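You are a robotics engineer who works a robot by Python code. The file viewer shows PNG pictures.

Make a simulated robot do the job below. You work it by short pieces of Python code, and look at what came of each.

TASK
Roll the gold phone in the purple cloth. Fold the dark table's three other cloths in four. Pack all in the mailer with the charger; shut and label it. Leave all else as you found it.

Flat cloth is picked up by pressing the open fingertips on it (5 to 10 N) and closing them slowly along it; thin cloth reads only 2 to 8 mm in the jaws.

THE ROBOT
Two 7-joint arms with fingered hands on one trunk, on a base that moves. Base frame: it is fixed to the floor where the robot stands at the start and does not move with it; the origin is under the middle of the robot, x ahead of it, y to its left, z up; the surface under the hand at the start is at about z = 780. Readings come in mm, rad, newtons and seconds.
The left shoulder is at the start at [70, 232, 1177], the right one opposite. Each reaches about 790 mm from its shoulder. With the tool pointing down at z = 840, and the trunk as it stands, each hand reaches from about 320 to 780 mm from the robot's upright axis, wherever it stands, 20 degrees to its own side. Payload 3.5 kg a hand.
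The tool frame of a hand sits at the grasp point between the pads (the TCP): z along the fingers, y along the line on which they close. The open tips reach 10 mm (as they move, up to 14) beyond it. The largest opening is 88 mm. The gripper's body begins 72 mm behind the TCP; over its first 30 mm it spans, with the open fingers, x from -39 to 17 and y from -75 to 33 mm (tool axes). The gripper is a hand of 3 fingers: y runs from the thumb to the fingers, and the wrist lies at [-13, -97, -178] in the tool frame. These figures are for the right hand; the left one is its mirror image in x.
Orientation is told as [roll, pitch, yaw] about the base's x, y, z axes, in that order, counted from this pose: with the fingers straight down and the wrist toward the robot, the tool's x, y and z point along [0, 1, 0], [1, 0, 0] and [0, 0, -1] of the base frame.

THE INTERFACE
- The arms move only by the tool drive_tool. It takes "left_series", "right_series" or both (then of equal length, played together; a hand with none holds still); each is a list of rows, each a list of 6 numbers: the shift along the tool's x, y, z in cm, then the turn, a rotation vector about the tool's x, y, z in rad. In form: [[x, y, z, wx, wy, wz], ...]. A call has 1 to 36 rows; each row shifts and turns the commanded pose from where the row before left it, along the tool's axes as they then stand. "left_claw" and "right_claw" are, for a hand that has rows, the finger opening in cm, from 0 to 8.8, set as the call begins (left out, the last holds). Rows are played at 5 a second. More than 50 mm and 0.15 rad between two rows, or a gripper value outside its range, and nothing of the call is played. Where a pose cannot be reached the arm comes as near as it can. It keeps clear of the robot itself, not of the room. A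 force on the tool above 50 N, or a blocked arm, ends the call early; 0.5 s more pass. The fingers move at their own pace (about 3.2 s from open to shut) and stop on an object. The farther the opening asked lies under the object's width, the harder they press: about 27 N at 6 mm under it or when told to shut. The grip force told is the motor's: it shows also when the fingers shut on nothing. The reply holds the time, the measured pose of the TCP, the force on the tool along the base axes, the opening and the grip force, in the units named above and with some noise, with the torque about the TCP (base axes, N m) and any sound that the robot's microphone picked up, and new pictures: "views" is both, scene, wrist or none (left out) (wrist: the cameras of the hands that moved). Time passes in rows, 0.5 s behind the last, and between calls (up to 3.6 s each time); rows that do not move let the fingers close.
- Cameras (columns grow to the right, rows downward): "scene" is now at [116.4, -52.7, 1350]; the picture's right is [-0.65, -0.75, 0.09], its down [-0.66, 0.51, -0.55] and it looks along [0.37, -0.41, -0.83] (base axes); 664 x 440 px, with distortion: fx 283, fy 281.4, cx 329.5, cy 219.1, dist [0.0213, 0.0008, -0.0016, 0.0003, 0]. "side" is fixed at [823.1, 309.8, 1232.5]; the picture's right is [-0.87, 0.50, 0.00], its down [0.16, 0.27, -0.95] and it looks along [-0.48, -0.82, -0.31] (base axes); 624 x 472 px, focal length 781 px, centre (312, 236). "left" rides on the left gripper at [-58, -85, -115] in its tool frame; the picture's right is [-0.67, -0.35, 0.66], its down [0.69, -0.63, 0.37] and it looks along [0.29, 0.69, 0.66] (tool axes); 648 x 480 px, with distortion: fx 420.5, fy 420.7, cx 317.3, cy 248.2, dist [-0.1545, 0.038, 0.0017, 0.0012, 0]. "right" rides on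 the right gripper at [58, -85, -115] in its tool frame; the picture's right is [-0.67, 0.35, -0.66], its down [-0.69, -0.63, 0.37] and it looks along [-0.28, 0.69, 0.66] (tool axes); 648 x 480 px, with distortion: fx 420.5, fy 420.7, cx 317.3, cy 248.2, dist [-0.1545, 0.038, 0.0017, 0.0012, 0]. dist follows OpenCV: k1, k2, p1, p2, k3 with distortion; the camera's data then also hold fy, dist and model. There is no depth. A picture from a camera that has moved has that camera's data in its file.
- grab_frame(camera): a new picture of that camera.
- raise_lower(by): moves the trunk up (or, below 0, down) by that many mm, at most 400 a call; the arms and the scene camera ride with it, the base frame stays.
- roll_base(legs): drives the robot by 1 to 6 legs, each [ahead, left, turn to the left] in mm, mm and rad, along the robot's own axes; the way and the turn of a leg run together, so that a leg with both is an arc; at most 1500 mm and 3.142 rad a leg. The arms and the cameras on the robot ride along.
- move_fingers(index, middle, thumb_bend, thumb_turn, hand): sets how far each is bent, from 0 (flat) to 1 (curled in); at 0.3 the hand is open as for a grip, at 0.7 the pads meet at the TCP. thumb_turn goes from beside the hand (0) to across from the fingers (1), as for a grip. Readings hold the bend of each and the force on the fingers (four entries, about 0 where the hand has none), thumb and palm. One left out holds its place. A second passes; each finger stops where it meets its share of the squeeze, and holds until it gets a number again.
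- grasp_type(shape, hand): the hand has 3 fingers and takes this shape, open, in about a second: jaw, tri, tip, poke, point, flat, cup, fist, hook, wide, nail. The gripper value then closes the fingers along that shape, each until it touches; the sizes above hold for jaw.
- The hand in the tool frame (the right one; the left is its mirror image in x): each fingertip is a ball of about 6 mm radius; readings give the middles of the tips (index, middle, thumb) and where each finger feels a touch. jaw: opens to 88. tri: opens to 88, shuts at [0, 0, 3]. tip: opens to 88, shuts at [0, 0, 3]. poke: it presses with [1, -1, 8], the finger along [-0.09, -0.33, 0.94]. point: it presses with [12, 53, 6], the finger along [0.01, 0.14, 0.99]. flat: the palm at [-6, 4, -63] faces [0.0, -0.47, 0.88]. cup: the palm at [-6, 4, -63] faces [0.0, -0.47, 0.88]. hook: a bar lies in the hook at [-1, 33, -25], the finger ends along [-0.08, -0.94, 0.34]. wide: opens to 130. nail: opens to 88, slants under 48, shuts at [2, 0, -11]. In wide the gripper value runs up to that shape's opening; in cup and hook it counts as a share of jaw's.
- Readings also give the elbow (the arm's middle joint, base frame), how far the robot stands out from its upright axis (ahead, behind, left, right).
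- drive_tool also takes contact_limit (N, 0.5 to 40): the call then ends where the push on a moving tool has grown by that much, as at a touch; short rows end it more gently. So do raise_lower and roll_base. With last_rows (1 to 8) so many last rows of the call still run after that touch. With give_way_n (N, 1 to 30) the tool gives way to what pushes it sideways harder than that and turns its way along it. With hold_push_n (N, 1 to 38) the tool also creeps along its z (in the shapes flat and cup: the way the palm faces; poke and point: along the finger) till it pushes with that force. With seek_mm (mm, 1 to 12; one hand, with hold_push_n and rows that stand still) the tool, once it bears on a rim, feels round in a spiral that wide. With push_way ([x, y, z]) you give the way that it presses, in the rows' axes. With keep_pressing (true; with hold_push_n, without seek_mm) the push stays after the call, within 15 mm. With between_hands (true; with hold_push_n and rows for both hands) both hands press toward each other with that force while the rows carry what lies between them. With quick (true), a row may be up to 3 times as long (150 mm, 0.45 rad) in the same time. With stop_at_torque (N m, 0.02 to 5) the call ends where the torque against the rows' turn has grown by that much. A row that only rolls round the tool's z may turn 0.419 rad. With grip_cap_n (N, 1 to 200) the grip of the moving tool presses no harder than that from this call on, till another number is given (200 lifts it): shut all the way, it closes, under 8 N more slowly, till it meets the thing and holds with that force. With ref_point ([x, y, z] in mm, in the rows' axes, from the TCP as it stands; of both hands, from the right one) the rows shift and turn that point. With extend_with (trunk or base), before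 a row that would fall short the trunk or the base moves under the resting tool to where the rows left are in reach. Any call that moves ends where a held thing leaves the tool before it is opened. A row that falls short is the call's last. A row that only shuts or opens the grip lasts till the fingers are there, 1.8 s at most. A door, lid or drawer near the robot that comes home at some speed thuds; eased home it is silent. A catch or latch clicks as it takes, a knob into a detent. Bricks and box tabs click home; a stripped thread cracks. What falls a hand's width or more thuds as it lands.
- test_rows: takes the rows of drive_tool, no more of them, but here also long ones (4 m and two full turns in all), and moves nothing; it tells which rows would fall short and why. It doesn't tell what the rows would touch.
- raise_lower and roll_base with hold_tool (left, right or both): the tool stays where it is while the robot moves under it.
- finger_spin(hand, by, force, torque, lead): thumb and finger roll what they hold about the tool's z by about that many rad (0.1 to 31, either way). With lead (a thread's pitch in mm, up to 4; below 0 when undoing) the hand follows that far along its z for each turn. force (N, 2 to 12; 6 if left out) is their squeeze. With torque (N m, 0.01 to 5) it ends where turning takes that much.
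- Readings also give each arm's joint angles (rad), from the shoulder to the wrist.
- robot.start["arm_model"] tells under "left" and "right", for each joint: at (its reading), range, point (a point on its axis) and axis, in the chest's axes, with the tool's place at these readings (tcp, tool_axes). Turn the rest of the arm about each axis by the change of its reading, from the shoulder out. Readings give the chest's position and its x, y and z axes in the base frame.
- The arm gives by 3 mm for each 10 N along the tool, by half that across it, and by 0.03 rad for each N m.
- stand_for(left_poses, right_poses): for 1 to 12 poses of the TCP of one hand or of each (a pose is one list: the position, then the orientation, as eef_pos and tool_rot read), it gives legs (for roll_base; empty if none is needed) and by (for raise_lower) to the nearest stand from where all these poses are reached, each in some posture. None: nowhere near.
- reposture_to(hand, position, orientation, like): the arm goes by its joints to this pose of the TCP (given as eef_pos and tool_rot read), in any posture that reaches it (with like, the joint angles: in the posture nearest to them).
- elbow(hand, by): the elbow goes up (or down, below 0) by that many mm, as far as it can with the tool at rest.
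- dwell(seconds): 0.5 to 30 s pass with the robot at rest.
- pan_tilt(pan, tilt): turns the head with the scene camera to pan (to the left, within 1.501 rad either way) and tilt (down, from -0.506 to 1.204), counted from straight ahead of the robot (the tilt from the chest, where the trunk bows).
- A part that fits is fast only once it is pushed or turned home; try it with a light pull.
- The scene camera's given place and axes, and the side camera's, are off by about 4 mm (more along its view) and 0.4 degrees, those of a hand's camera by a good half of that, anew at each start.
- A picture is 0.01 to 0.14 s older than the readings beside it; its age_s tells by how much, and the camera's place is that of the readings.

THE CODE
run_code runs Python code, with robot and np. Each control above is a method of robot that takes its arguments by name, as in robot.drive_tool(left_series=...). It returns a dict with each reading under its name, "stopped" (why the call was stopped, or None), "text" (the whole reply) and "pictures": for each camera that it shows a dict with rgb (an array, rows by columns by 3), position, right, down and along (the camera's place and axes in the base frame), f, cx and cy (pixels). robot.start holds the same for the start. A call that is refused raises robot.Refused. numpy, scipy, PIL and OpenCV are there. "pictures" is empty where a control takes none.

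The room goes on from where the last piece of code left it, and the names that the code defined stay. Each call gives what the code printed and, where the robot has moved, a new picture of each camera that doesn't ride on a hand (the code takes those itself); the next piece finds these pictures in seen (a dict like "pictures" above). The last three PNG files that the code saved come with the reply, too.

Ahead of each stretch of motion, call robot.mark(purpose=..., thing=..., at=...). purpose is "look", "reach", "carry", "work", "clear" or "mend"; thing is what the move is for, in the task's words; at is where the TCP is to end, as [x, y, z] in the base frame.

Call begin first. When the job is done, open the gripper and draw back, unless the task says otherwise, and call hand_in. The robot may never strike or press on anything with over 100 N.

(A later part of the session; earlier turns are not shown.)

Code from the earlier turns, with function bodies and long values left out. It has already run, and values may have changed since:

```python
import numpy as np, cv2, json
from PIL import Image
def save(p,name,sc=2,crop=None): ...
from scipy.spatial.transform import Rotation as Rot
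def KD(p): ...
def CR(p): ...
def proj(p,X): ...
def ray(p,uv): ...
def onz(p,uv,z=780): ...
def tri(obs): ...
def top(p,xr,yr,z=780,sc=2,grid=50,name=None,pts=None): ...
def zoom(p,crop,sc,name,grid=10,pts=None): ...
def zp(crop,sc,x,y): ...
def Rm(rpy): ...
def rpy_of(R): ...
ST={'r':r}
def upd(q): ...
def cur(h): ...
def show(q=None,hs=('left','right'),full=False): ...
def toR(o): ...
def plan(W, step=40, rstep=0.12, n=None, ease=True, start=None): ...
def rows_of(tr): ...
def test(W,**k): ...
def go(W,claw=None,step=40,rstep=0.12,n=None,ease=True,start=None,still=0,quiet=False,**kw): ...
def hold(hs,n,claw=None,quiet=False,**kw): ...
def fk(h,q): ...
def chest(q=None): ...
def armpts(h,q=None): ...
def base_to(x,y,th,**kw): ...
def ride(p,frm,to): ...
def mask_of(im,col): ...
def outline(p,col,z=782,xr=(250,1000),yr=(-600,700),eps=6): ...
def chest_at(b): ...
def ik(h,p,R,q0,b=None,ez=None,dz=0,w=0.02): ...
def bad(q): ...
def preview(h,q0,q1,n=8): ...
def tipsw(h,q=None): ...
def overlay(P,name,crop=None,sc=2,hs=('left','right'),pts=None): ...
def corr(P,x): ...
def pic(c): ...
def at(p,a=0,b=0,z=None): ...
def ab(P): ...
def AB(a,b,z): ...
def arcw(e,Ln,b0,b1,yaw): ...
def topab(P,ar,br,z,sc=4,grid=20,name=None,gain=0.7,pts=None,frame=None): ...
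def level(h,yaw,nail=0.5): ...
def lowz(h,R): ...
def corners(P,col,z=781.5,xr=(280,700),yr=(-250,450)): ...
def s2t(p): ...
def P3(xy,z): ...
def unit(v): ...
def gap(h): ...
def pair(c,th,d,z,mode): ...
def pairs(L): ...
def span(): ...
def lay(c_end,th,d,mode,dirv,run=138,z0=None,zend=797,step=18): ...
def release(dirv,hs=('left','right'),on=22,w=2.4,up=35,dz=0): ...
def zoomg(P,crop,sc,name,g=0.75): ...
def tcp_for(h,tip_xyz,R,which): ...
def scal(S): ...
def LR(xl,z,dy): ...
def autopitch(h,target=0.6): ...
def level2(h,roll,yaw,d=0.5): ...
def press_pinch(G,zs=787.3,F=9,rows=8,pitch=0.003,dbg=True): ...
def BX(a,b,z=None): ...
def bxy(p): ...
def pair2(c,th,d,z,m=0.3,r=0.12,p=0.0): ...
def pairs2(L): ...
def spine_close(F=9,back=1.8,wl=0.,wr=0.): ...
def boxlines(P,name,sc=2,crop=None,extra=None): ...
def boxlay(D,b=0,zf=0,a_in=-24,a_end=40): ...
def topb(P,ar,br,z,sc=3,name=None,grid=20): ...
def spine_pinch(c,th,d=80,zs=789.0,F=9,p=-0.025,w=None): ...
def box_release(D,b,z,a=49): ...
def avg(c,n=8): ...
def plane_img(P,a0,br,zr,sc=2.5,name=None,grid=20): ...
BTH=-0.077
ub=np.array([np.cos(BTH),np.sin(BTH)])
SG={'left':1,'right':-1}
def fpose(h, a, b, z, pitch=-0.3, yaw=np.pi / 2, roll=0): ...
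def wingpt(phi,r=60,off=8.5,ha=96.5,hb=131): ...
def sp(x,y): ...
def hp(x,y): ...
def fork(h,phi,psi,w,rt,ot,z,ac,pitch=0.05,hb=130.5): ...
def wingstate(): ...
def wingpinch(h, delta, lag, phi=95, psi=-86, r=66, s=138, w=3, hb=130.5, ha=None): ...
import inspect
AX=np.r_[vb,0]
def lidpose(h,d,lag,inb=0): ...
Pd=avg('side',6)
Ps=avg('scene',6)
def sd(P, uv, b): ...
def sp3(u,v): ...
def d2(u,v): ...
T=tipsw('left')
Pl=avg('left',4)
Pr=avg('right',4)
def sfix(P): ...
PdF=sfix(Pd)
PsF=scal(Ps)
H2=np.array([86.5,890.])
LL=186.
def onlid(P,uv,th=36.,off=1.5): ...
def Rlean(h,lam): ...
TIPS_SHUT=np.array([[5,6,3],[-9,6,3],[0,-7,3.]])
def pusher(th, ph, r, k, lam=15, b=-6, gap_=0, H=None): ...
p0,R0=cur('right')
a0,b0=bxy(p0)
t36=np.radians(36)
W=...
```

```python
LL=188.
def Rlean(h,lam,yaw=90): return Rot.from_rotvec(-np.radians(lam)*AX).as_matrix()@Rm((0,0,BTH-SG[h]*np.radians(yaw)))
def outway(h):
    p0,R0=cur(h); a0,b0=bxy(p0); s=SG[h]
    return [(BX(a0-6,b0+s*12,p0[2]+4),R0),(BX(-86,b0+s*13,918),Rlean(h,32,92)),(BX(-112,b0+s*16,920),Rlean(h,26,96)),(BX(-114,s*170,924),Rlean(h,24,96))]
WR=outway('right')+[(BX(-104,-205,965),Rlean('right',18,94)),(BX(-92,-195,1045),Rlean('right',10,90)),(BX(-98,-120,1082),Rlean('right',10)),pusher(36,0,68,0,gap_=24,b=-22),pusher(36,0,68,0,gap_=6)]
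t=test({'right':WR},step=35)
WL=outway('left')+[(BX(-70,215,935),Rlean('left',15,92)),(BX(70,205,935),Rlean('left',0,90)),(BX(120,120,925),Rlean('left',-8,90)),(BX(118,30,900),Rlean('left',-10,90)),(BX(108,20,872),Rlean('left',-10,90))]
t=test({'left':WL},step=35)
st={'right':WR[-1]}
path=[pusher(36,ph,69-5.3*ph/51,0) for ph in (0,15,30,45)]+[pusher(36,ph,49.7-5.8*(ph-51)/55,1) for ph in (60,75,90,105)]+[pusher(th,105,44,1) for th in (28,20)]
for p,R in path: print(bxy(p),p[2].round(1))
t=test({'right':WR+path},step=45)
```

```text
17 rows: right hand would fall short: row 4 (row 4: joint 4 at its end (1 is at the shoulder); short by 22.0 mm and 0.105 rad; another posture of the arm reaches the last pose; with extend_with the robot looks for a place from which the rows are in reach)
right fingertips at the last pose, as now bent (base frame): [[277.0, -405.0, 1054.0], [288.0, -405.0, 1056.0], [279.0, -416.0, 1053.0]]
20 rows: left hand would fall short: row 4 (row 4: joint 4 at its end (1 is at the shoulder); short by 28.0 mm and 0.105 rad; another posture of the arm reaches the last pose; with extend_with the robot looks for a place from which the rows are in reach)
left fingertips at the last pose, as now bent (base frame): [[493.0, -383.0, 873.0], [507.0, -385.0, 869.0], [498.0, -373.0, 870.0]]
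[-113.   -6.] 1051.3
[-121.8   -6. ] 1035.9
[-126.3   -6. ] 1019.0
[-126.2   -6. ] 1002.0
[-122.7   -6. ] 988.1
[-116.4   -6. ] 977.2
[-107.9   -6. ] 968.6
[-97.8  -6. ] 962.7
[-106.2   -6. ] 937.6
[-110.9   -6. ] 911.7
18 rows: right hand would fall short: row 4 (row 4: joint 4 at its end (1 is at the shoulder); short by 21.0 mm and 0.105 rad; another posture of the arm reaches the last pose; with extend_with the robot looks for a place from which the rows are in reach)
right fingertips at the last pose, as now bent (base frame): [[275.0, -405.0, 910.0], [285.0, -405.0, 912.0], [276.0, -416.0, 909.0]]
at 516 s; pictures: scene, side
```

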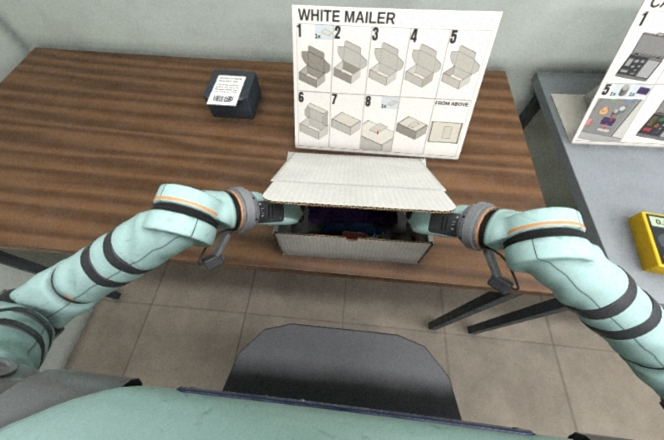

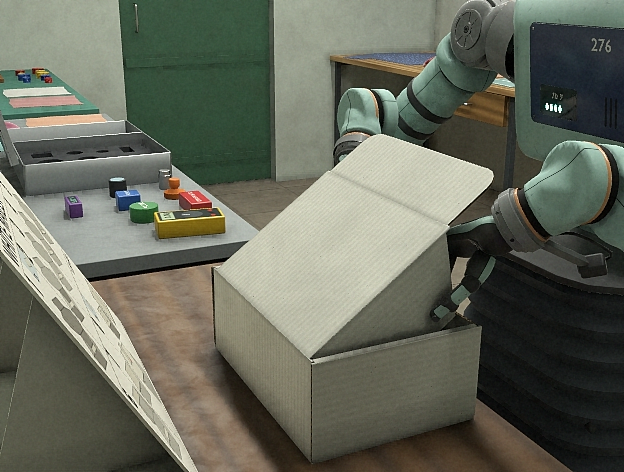

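```python
AM=robot.start['arm_model']
def Rlean(h,lam,yaw=90,tilt=0):
    return Rot.from_rotvec(-np.radians(lam)*AX).as_matrix()@Rot.from_rotvec(-SG[h]*np.radians(tilt)*np.r_[ub,0]).as_matrix()@Rm((0,0,BTH-SG[h]*np.radians(yaw)))
print((Rlean('right',0,90,20)@np.array([-13,-97,-178])).round(),(Rlean('left',0,90,20)@np.array([13,-97,-178])).round())
def outway(h):
    p0,R0=cur(h); a0,b0=bxy(p0); s=SG[h]
    return [(BX(a0-6,b0+s*12,p0[2]+3),Rlean(h,37,88,4)),(BX(-86,b0+s*13,916),Rlean(h,32,90,14)),(BX(-114,b0+s*16,918),Rlean(h,27,92,23)),(BX(-116,s*170,922),Rlean(h,24,92,22))]
WR=outway('right')+[(BX(-104,-205,965),Rlean('right',15,92,15)),(BX(-92,-195,1045),Rlean('right',8,90,5)),(BX(-98,-120,1082),Rlean('right',8)),pusher(36,0,68,0,gap_=24,b=-22),pusher(36,0,68,0,gap_=6)]
WL=outway('left')+[(BX(-70,215,935),Rlean('left',15,92,15)),(BX(70,205,935),Rlean('left',0,90,5)),(BX(120,120,925),Rlean('left',-8,90)),(BX(118,30,900),Rlean('left',-10,90)),(BX(108,20,872),Rlean('left',-10,90))]
for h,W_ in (('right',WR+path),('left',WL)):
    q0=ST['r'][h+'_joint angles']
    for p,R in W_:
        o=ik(h,p,R,q0); q0=o['q']; print(h,bxy(p),p[2].round(),o)
t=test({'right':WR},step=35); t=test({'left':WL},step=35)
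```

```text
[   1. -153.  134.] [ 25. 151. 134.]
right [ -63.  -123.7] 913.0 {'q': array([ 0.29,  0.88, -0.4 ,  2.44,  1.23, -1.2 , -0.43]), 'err': 0.0, 'rerr': 0.0, 'elb': array([  35., -827.,  963.]), 'wr': array([ 213., -622., 1055.]), 'mg': np.float64(0.07), 'j': 4}
right [ -86.  -124.7] 916.0 {'q': array([ 0.21,  0.93, -0.31,  2.41,  1.54, -1.08, -0.69]), 'err': 0.0, 'rerr': 0.0, 'elb': array([  12., -838.,  972.]), 'wr': array([ 215., -650., 1049.]), 'mg': np.float64(0.11), 'j': 4}
right [-114.  -127.7] 918.0 {'q': array([ 0.11,  0.94, -0.23,  2.38,  1.85, -1.08, -0.92]), 'err': 0.0, 'rerr': 0.0, 'elb': array([ -14., -841.,  972.]), 'wr': array([ 211., -674., 1038.]), 'mg': np.float64(0.14), 'j': 4}
right [-116. -170.] 922.0 {'q': array([ 0.03,  1.02, -0.1 ,  2.33,  2.06, -1.14, -1.  ]), 'err': 0.0, 'rerr': 0.0, 'elb': array([ -34., -857.,  995.]), 'wr': array([ 211., -715., 1046.]), 'mg': np.float64(0.18), 'j': 4}
right [-104. -205.] 965.0 {'q': array([ 0.18,  1.26, -0.06,  2.29,  2.26, -1.21, -0.77]), 'err': 0.0, 'rerr': 0.0, 'elb': array([  -2., -888., 1064.]), 'wr': array([ 236., -735., 1111.]), 'mg': np.float64(0.22), 'j': 4}
right [ -92. -195.] 1045.0 {'q': array([ 0.66,  1.42, -0.25,  2.28,  2.4 , -1.37, -0.31]), 'err': 0.0, 'rerr': 0.0, 'elb': array([  64., -892., 1139.]), 'wr': array([ 263., -700., 1214.]), 'mg': np.float64(0.24), 'j': 4}
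right [ -98. -120.] 1082.0 {'q': array([ 1.14,  1.23, -0.53,  2.33,  2.28, -1.5 ,  0.16]), 'err': 0.0, 'rerr': 0.0, 'elb': array([ 155., -854., 1156.]), 'wr': array([ 262., -609., 1260.]), 'mg': np.float64(0.19), 'j': 4}
right [-98. -22.] 1070.0 {'q': array([ 1.34,  0.89, -0.74,  2.35,  1.9 , -1.54,  0.49]), 'err': 0.0, 'rerr': 0.0, 'elb': array([ 237., -778., 1143.]), 'wr': array([ 248., -510., 1245.]), 'mg': np.float64(0.16), 'j': 4}
right [-108.6   -6. ] 1056.0 {'q': array([ 1.34,  0.83, -0.8 ,  2.38,  1.82, -1.55,  0.56]), 'err': 0.0, 'rerr': 0.0, 'elb': array([ 246., -764., 1134.]), 'wr': array([ 239., -493., 1231.]), 'mg': np.float64(0.14), 'j': 4}
right [-113.   -6.] 1051.0 {'q': array([ 1.33,  0.83, -0.81,  2.39,  1.8 , -1.55,  0.58]), 'err': 0.0, 'rerr': 0.0, 'elb': array([ 245., -764., 1132.]), 'wr': array([ 235., -493., 1226.]), 'mg': np.float64(0.12), 'j': 4}
right [-121.8   -6. ] 1036.0 {'q': array([ 1.29,  0.82, -0.83,  2.43,  1.74, -1.55,  0.6 ]), 'err': 0.0, 'rerr': 0.0, 'elb': array([ 243., -764., 1120.]), 'wr': array([ 226., -492., 1211.]), 'mg': np.float64(0.08), 'j': 4}
right [-126.3   -6. ] 1019.0 {'q': array([ 1.25,  0.81, -0.86,  2.45,  1.68, -1.55,  0.61]), 'err': 0.0, 'rerr': 0.0, 'elb': array([ 240., -764., 1105.]), 'wr': array([ 221., -492., 1194.]), 'mg': np.float64(0.06), 'j': 4}
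right [-126.2   -6. ] 1002.0 {'q': array([ 1.2 ,  0.8 , -0.88,  2.46,  1.62, -1.54,  0.59]), 'err': 0.0, 'rerr': 0.0, 'elb': array([ 235., -765., 1090.]), 'wr': array([ 222., -492., 1177.]), 'mg': np.float64(0.06), 'j': 4}
right [-122.7   -6. ] 988.0 {'q': array([ 1.15,  0.79, -0.9 ,  2.44,  1.57, -1.53,  0.55]), 'err': 0.0, 'rerr': 0.0, 'elb': array([ 230., -766., 1077.]), 'wr': array([ 225., -492., 1163.]), 'mg': np.float64(0.07), 'j': 4}
right [-116.4   -6. ] 977.0 {'q': array([ 1.12,  0.78, -0.9 ,  2.42,  1.54, -1.51,  0.51]), 'err': 0.0, 'rerr': 0.0, 'elb': array([ 225., -767., 1068.]), 'wr': array([ 231., -492., 1152.]), 'mg': np.float64(0.09), 'j': 4}
right [-107.9   -6. ] 969.0 {'q': array([ 1.09,  0.78, -0.91,  2.39,  1.52, -1.5 ,  0.46]), 'err': 0.0, 'rerr': 0.0, 'elb': array([ 221., -767., 1060.]), 'wr': array([ 240., -493., 1144.]), 'mg': np.float64(0.13), 'j': 4}
right [-97.8  -6. ] 963.0 {'q': array([ 1.08,  0.77, -0.9 ,  2.35,  1.51, -1.48,  0.41]), 'err': 0.0, 'rerr': 0.0, 'elb': array([ 219., -767., 1056.]), 'wr': array([ 250., -494., 1138.]), 'mg': np.float64(0.16), 'j': 4}
right [-106.2   -6. ] 938.0 {'q': array([ 1.  ,  0.76, -0.94,  2.36,  1.42, -1.46,  0.39]), 'err': 0.0, 'rerr': 0.0, 'elb': array([ 208., -768., 1035.]), 'wr': array([ 242., -493., 1113.]), 'mg': np.float64(0.15), 'j': 4}
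right [-110.9   -6. ] 912.0 {'q': array([ 0.93,  0.74, -0.97,  2.35,  1.33, -1.44,  0.35]), 'err': 0.0, 'rerr': 0.0, 'elb': array([ 195., -768., 1016.]), 'wr': array([ 237., -493., 1087.]), 'mg': np.float64(0.16), 'j': 4}
left [-62.4 123.8] 913.0 {'q': array([ 0.33,  0.9 , -0.48,  2.47,  1.13, -1.19, -0.32]), 'err': 0.0, 'rerr': 0.0, 'elb': array([129.,  89., 967.]), 'wr': array([ 250., -157., 1055.]), 'mg': np.float64(0.05), 'j': 4}
left [-86.  124.8] 916.0 {'q': array([ 0.25,  0.98, -0.4 ,  2.44,  1.42, -1.01, -0.58]), 'err': 0.0, 'rerr': 0.0, 'elb': array([109., 109., 982.]), 'wr': array([ 255., -129., 1049.]), 'mg': np.float64(0.07), 'j': 4}
left [-114.   127.8] 918.0 {'q': array([ 0.14,  1.  , -0.31,  2.42,  1.74, -0.96, -0.86]), 'err': 0.0, 'rerr': 0.0, 'elb': array([ 82., 119., 984.]), 'wr': array([ 254., -104., 1038.]), 'mg': np.float64(0.1), 'j': 4}
left [-116.  170.] 922.0 {'q': array([ 0.04,  1.09, -0.16,  2.38,  1.97, -1.  , -0.97]), 'err': 0.0, 'rerr': 0.0, 'elb': array([  62.,  139., 1009.]), 'wr': array([ 261.,  -65., 1046.]), 'mg': np.float64(0.13), 'j': 4}
left [-70. 215.] 935.0 {'q': array([ 0.25,  1.23, -0.21,  2.19,  2.18, -1.16, -0.83]), 'err': 0.0, 'rerr': 0.0, 'elb': array([ 110.,  148., 1053.]), 'wr': array([ 324.,  -41., 1081.]), 'mg': np.float64(0.32), 'j': 4}
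left [ 70. 205.] 935.0 {'q': array([ 0.93,  0.96, -0.6 ,  1.52,  2.29, -1.61, -0.53]), 'err': 0.0, 'rerr': 0.0, 'elb': array([ 254.,   57., 1062.]), 'wr': array([ 496.,  -92., 1104.]), 'mg': np.float64(0.57), 'j': 5}
left [120. 120.] 925.0 {'q': array([ 1.22,  0.64, -0.77,  1.08,  2.27, -1.74, -0.44]), 'err': 0.0, 'rerr': 0.0, 'elb': array([ 316.,  -51., 1077.]), 'wr': array([ 563., -197., 1099.]), 'mg': np.float64(0.59), 'j': 5}
left [118.  30.] 900.0 {'q': array([ 1.29,  0.42, -0.83,  0.9 ,  2.17, -1.64, -0.44]), 'err': 0.0, 'rerr': 0.0, 'elb': array([ 325., -121., 1071.]), 'wr': array([ 560., -287., 1073.]), 'mg': np.float64(0.69), 'j': 5}
left [108.  20.] 872.0 {'q': array([ 1.24,  0.39, -0.84,  0.92,  2.12, -1.58, -0.47]), 'err': 0.0, 'rerr': 0.0, 'elb': array([ 319., -124., 1055.]), 'wr': array([ 549., -297., 1045.]), 'mg': np.float64(0.74), 'j': 5}
18 rows: every row is in reach
right fingertips at the last pose, as now bent (base frame): [[277.0, -405.0, 1054.0], [288.0, -405.0, 1056.0], [278.0, -416.0, 1053.0]]
21 rows: every row is in reach
left fingertips at the last pose, as now bent (base frame): [[493.0, -384.0, 873.0], [507.0, -386.0, 869.0], [498.0, -373.0, 870.0]]
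at 516 s; pictures: scene, side
```

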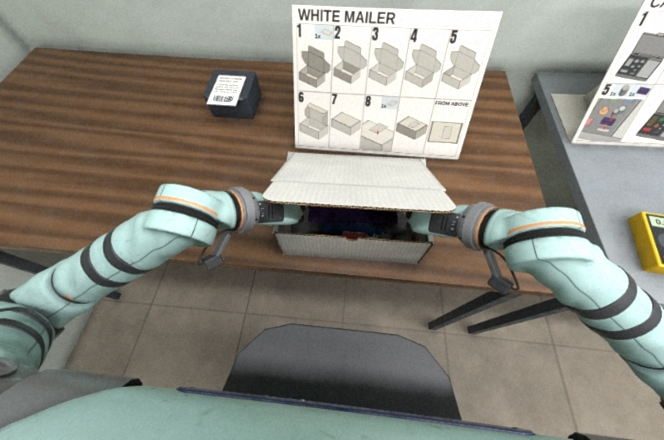

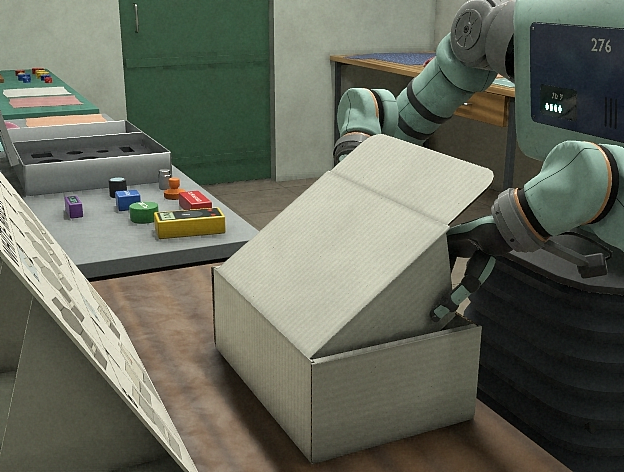

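```python
WR=outway('right')+[(BX(-104,-205,965),Rlean('right',15,92,15)),(BX(-92,-198,1045),Rlean('right',8,90,5)),(BX(-98,-125,1084),Rlean('right',8)),pusher(36,0,70,0,gap_=26,b=-22),pusher(36,0,70,0,gap_=4)]
robot.mark(purpose='clear',thing="mailer's right wing",at=[float(x) for x in WR[3][0]])
q=go({'right':WR[:1]},n=4,ease=False,claw={'right':2.6})
if not bad(q):
    q=go({'right':WR[1:4]},step=18,rstep=0.09)
Pl,Pr,Ps,Pd=wingstate()
save(Ps,'s.png',3,(170,0,520,290))
Image.fromarray(np.hstack([Pl['rgb'],Pr['rgb']])).save('h.png')
```

```text
t 517.0 stopped: None base [-50.8, -363.0, -0.093] out [400.0, 260.0, 520.0, 530.0]
  right [317.0, -519.2, 913.1] [-0.646, -0.075, 1.51] F [-1.0, 1.1, -1.7] w 25.4 gf 0.1 ff [0.0, 0.1, 0.0, 0.1, 0.0, 0.1] elb [37.0, -829.0, 964.0]
  >> right joints allow a turn about the tool's z of: [0.524, -4.712]
  >> stops so far: 1
t 519.1 stopped: None base [-50.8, -363.0, -0.093] out [400.0, 260.0, 520.0, 590.0]
  right [259.7, -561.9, 922.1] [-0.463, -0.335, 1.696] F [-0.2, 2.0, 0.2] w 26.8 gf 0.1 ff [0.1, 0.0, 0.0, 0.0, 0.0, 0.0] elb [-29.0, -873.0, 1021.0]
  >> right joints allow a turn about the tool's z of: [0.698, -2.443]
  >> stops so far: 1
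at 519 s; pictures: scene, side, s.png, h.png
```

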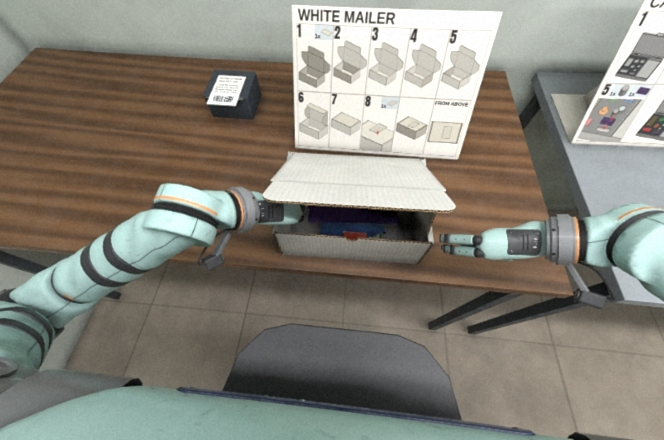

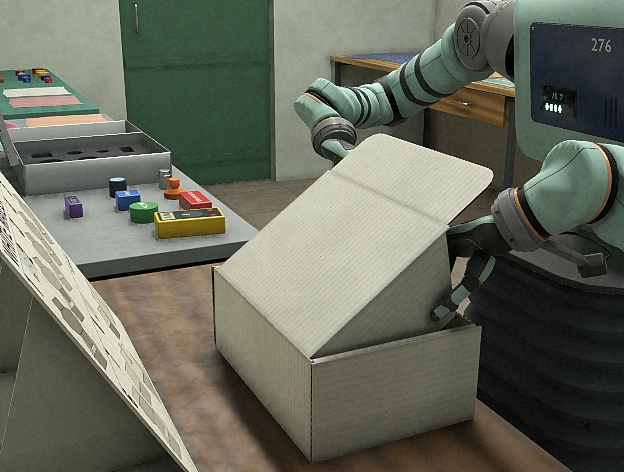

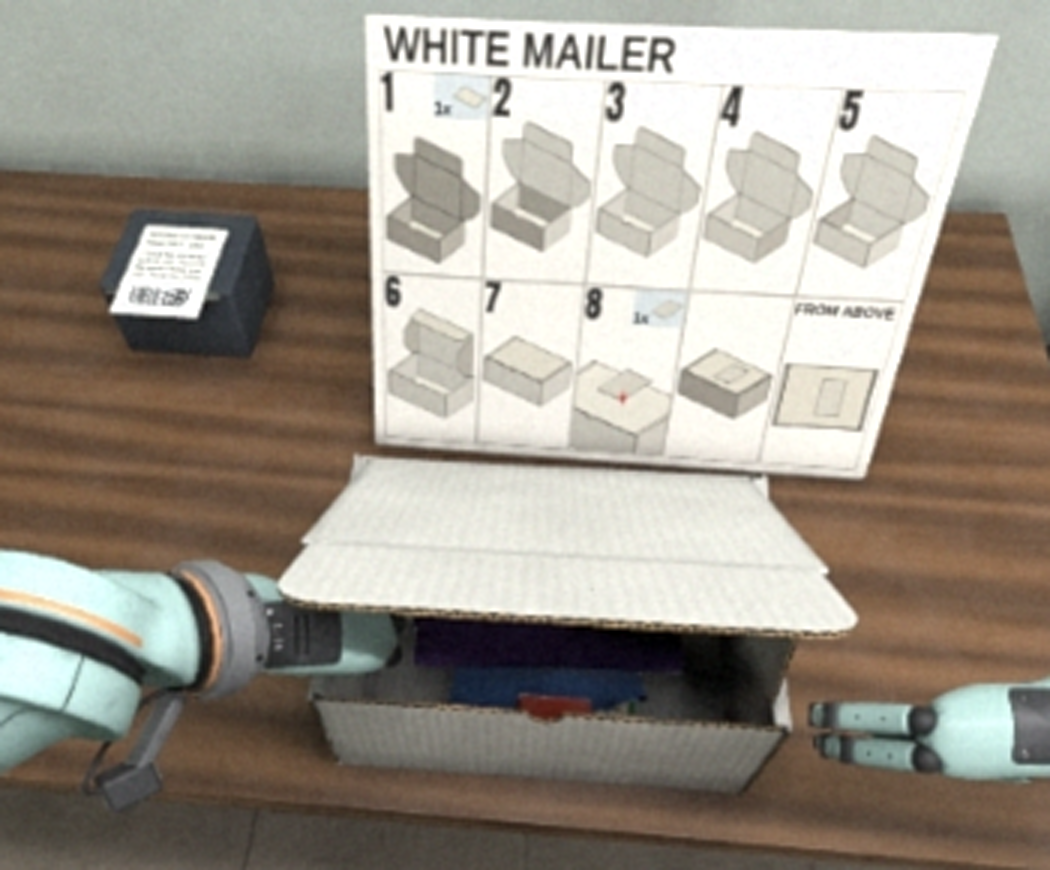

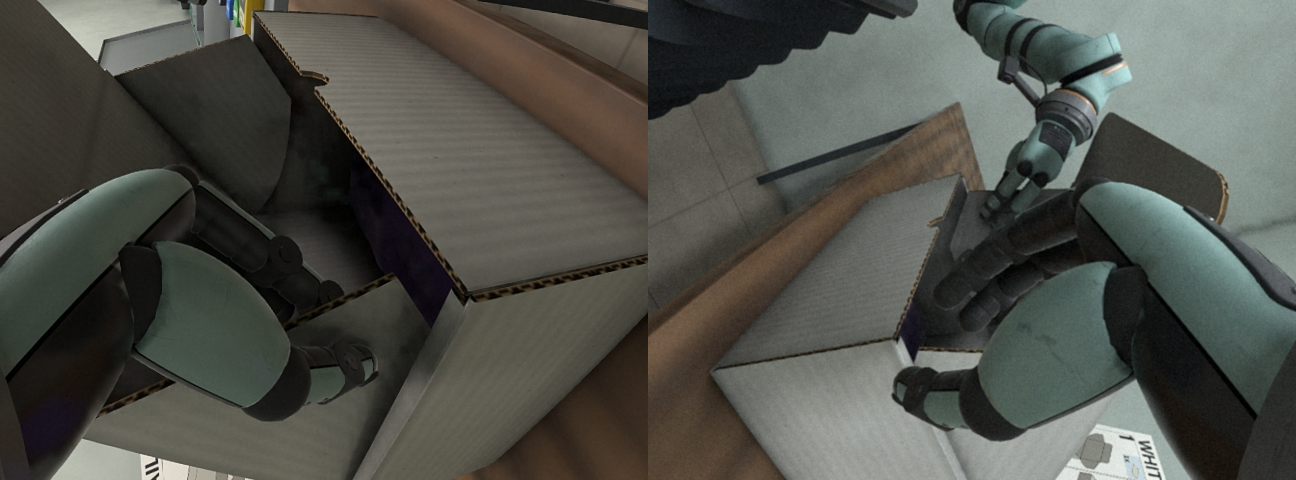

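```python
W=[(BX(-106,-186,970),Rlean('right',15,92,15)),(BX(-96,-186,1048),Rlean('right',9,90,6)),(BX(-98,-125,1084),Rlean('right',9)),pusher(36,0,70,0,gap_=24,b=-24),pusher(36,0,70,0,gap_=3)]
t=test({'right':W},step=35)
if 'every row' in t['text']:
    robot.mark(purpose='reach',thing="mailer's front flap",at=[float(x) for x in W[-1][0]])
    q=go({'right':W},step=35,quiet=True); show(full=True)
    Pl,Pr,Ps,Pd=wingstate()
    T=tipsw('right'); print([(bxy(t_),t_[2].round(1)) for t_ in T])
    zoom(sfix(Pd),(340,70,520,240),6,'a.png',pts=T)
    Image.fromarray(np.hstack([Pl['rgb'],Pr['rgb']])).save('h.png')
```

```text
12 rows: every row is in reach
right fingertips at the last pose, as now bent (base frame): [[276.0, -380.0, 1050.0], [289.0, -381.0, 1053.0], [278.0, -420.0, 1051.0]]
t 522.6 stopped: None base [-50.8, -363.0, -0.093] out [400.0, 260.0, 520.0, 450.0]
  left [341.2, -285.2, 910.0] [0.684, -0.044, -1.599] F [0.8, 4.0, 3.8] w 1.4 gf 7.8 ff [4.7, 0.3, 0.1, 0.1, 6.1, 0.0] elb [134.0, 67.0, 950.0]
     tips [[-6.0, -5.5, 0.1], [8.2, -5.6, 0.6], [-2.1, -16.8, 0.9]] q [0.349, 0.812, -0.534, 2.487, 0.979, -1.309, -0.199]
  right [278.4, -399.2, 1053.6] [-0.255, 0.002, 1.489] F [0.1, 1.4, -0.1] w 26.8 gf 0.1 ff [0.0, 0.0, 0.0, 0.1, 0.1, 0.0] elb [244.0, -772.0, 1160.0]
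     tips [[4.7, 20.0, 2.9], [-8.7, 18.9, 2.5], [-0.3, -20.9, 2.3]] q [1.421, 0.888, -0.888, 2.393, 1.791, -1.436, 0.569]
  >> right joints allow a turn about the tool's z of: [0.349, -1.745]
  >> stops so far: 1
[(array([-114. ,   13.7]), np.float64(1049.6)), (array([-101.2,   12.5]), np.float64(1053.3)), (array([-109.5,  -27.3]), np.float64(1051.5))]
at 523 s; pictures: scene, side, a.png, h.png
```

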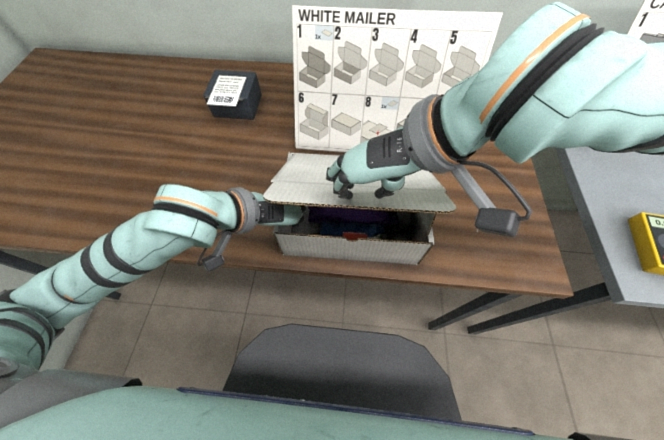

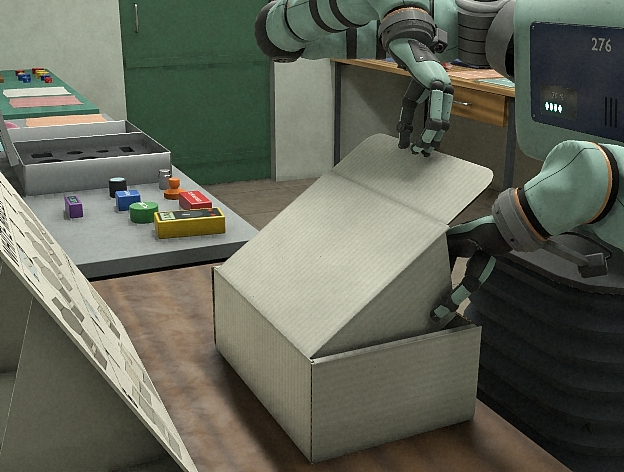

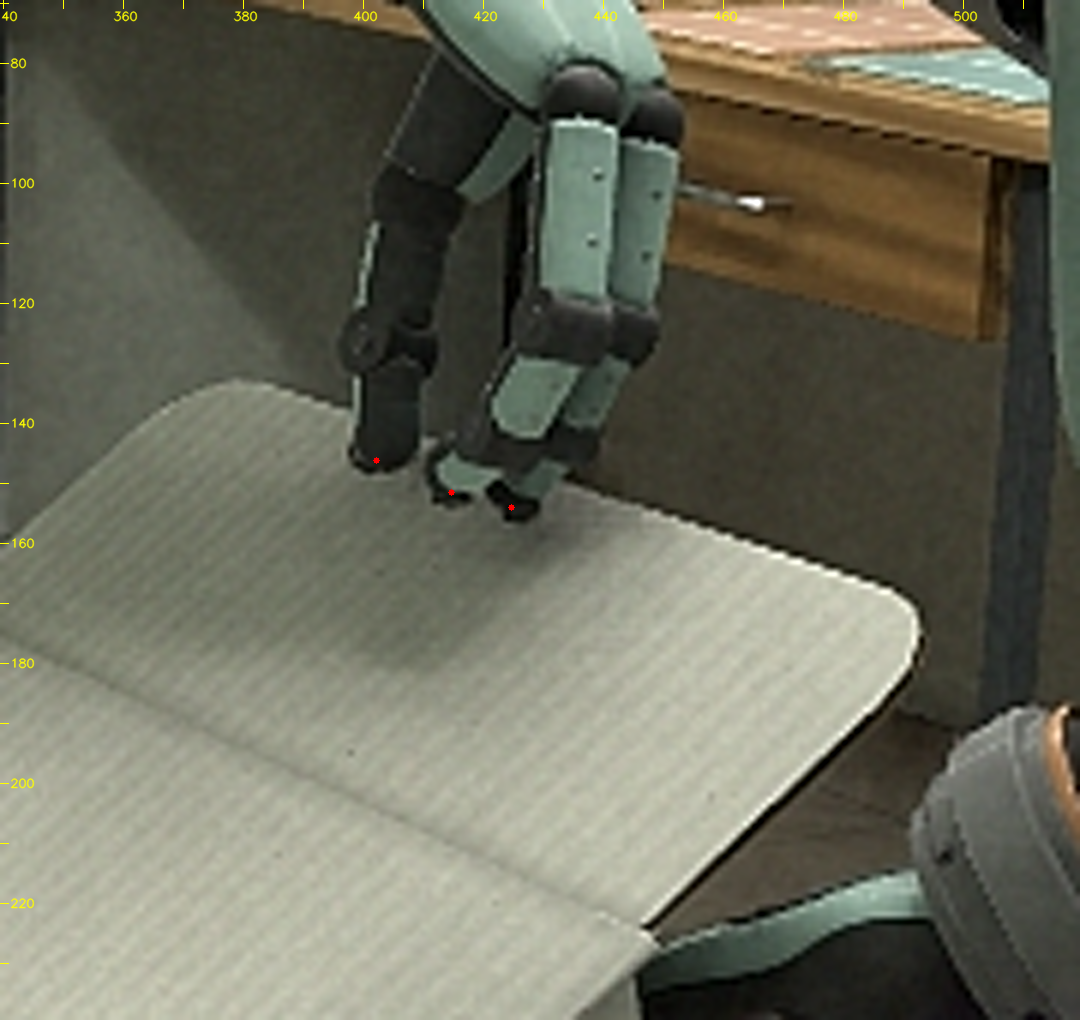

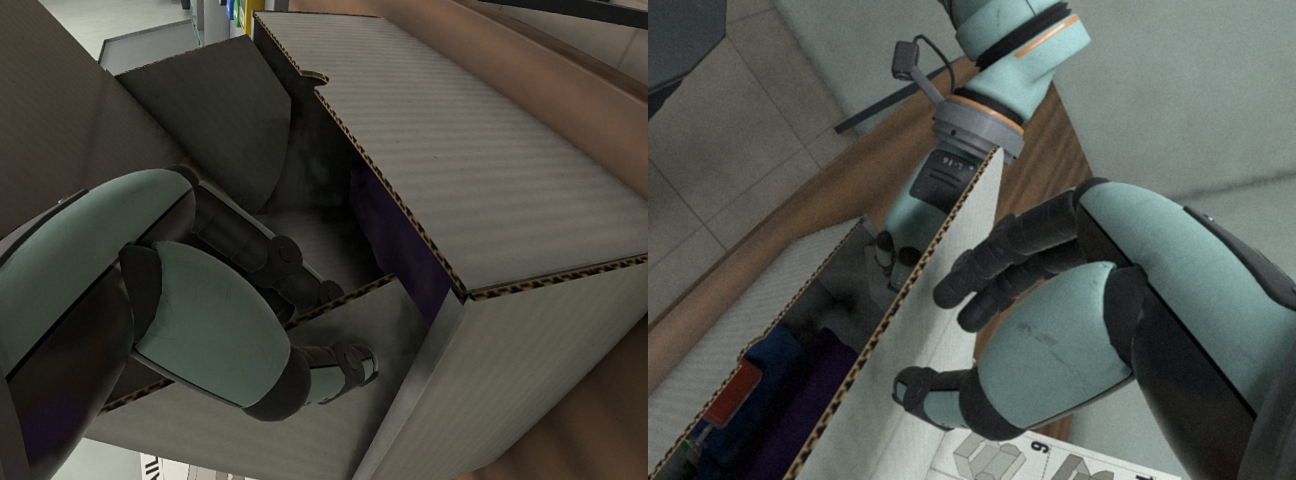

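```python
WL=outway('left')
robot.mark(purpose='clear',thing="mailer's left wing",at=[float(x) for x in WL[3][0]])
q=go({'left':WL[:1]},n=4,ease=False,claw={'left':2.6})
if not bad(q):
    q=go({'left':WL[1:4]},step=20,rstep=0.1)
show(full=True)
Pl,Pr,Ps,Pd=wingstate()
save(Pd,'d.png',3,(190,70,560,470))
Image.fromarray(np.hstack([Pl['rgb'],Pr['rgb']])).save('h.png')
```

```text
t 524.0 stopped: None base [-50.8, -363.0, -0.093] out [400.0, 260.0, 540.0, 450.0]
  left [336.2, -272.9, 912.6] [0.646, -0.08, -1.658] F [0.6, 1.5, 2.1] w 28.4 gf 0.1 ff [0.0, 0.0, 0.0, 0.1, 0.0, 0.1] elb [127.0, 90.0, 971.0]
  >> left joints allow a turn about the tool's z of: [1.92, -0.349]
  >> stops so far: 1
t 526.7 stopped: None base [-50.8, -363.0, -0.093] out [400.0, 260.0, 600.0, 450.0]
  left [286.6, -223.3, 921.8] [0.464, -0.335, -1.853] F [2.1, 0.7, 2.1] w 26.4 gf 0.1 ff [0.1, 0.0, 0.0, 0.0, 0.1, 0.0] elb [70.0, 151.0, 1040.0]
  >> left joints allow a turn about the tool's z of: [2.443, -0.524]
  >> stops so far: 1
t 526.7 stopped: None base [-50.8, -363.0, -0.093] out [400.0, 260.0, 600.0, 450.0]
  left [286.6, -223.3, 921.8] [0.464, -0.335, -1.853] F [2.1, 0.7, 2.1] w 26.4 gf 0.1 ff [0.1, 0.0, 0.0, 0.0, 0.1, 0.0] elb [70.0, 151.0, 1040.0]
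     tips [[-5.2, 18.1, 2.6], [9.4, 19.1, 3.6], [0.2, -20.2, 1.9]] q [0.056, 1.206, -0.227, 2.389, 1.995, -0.859, -1.054]
  right [278.8, -399.3, 1053.5] [-0.255, 0.002, 1.489] F [0.1, 2.0, 0.4] w 26.8 gf 0.2 ff [0.6, 0.0, 0.0, 0.1, 0.0, 0.1] elb [244.0, -772.0, 1160.0]
     tips [[4.7, 20.0, 2.9], [-8.7, 18.9, 2.5], [-0.3, -20.9, 2.3]] q [1.419, 0.89, -0.887, 2.393, 1.791, -1.436, 0.565]
  >> left joints allow a turn about the tool's z of: [2.443, -0.524]
  >> stops so far: 1
at 527 s; pictures: scene, side, d.png, h.png
```

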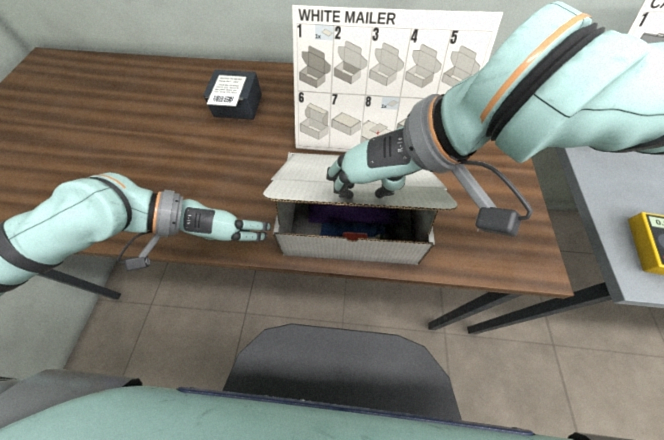

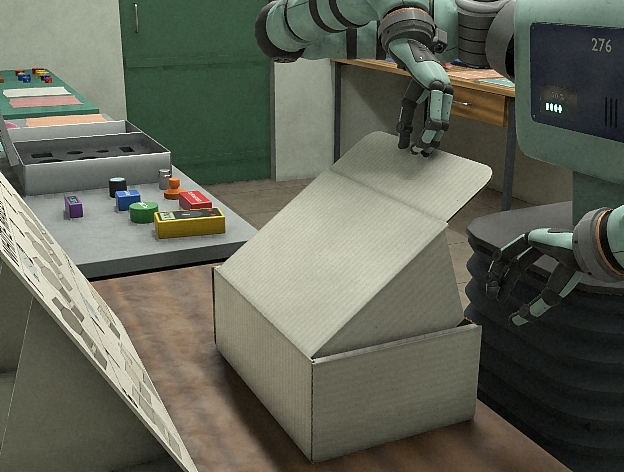

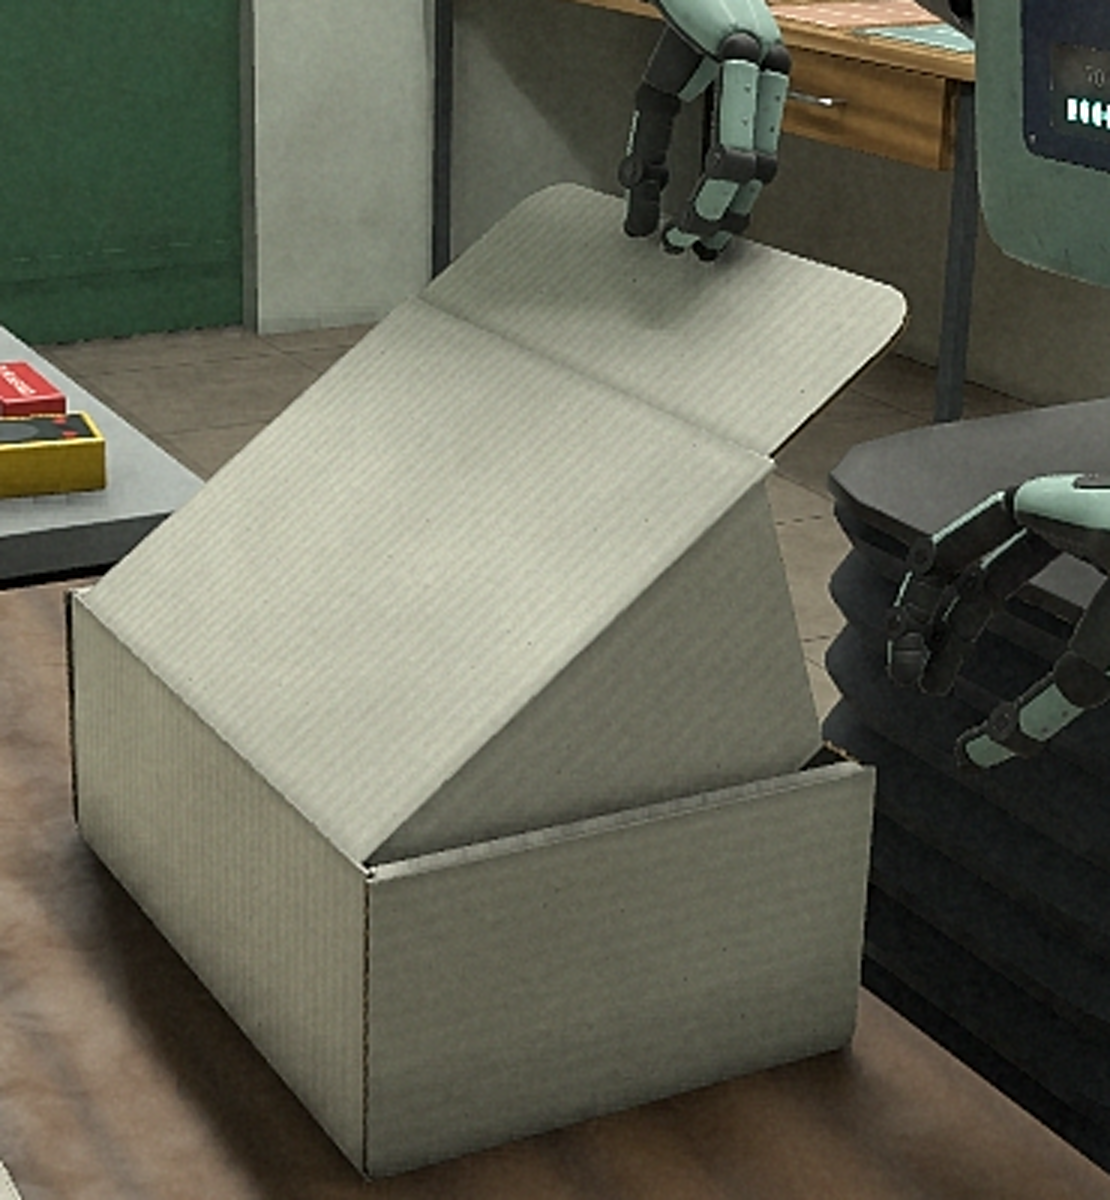

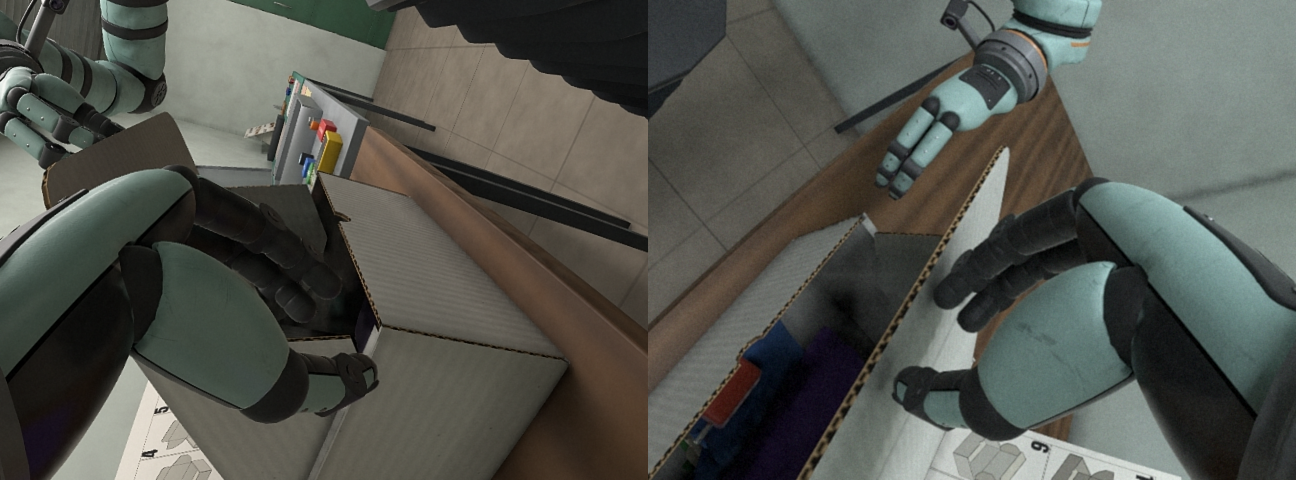

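```python
RB=Rlean('left',-14,86.5)
W=[(BX(-70,212,935),Rlean('left',15,92,15)),(BX(70,208,935),Rlean('left',0,90,5)),(BX(122,125,925),Rlean('left',-10,88)),(BX(120,35,900),RB),(BX(103,18,874),RB)]
t=test({'left':W},step=38)
if 'every row' in t['text']:
    robot.mark(purpose='reach',thing="mailer's back wall",at=[float(x) for x in W[-1][0]])
    q=go({'left':W},step=38,claw={'left':7.0},quiet=True,grip_cap_n=200); show(full=True)
    Pl,Pr,Ps,Pd=wingstate()
    T=tipsw('left'); print([(bxy(t_),t_[2].round(1)) for t_ in T])
    zoom(sfix(Pd),(180,230,340,400),6,'a.png',pts=T)
    save(Pl,'l.png',2)
```

```text
14 rows: every row is in reach
left fingertips at the last pose, as now bent (base frame): [[488.0, -409.0, 870.0], [501.0, -409.0, 867.0], [493.0, -370.0, 871.0]]
t 530.7 stopped: None base [-50.8, -363.0, -0.093] out [660.0, 260.0, 350.0, 450.0]
  left [494.1, -390.5, 872.4] [-0.25, 0.016, -1.583] F [0.3, -0.4, 0.9] w 69.6 gf 0.2 ff [0.0, 0.1, 0.0, 0.0, 0.0, 0.0] elb [324.0, -117.0, 1067.0]
     tips [[-4.8, 40.0, 3.9], [8.7, 41.1, 3.0], [-0.3, -41.6, 2.3]] q [1.274, 0.438, -0.956, 0.944, 2.217, -1.524, -0.393]
  right [278.6, -400.6, 1053.7] [-0.255, 0.0, 1.489] F [-0.6, 0.7, 1.6] w 25.0 gf 0.1 ff [0.9, 0.0, 0.0, 0.1, 0.1, 0.1] elb [244.0, -772.0, 1161.0]
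     tips [[4.4, 18.4, 3.7], [-8.7, 18.9, 2.5], [-0.3, -20.9, 2.3]] q [1.422, 0.892, -0.887, 2.398, 1.791, -1.436, 0.572]
  >> left joints allow a turn about the tool's z of: [0.349, -2.793]
  >> stops so far: 1
[(array([101.1, -21.3]), np.float64(869.2)), (array([114.4, -21.5]), np.float64(866.7)), (array([100.5,  60.4]), np.float64(870.9))]
at 531 s; pictures: scene, side, a.png, l.png
```

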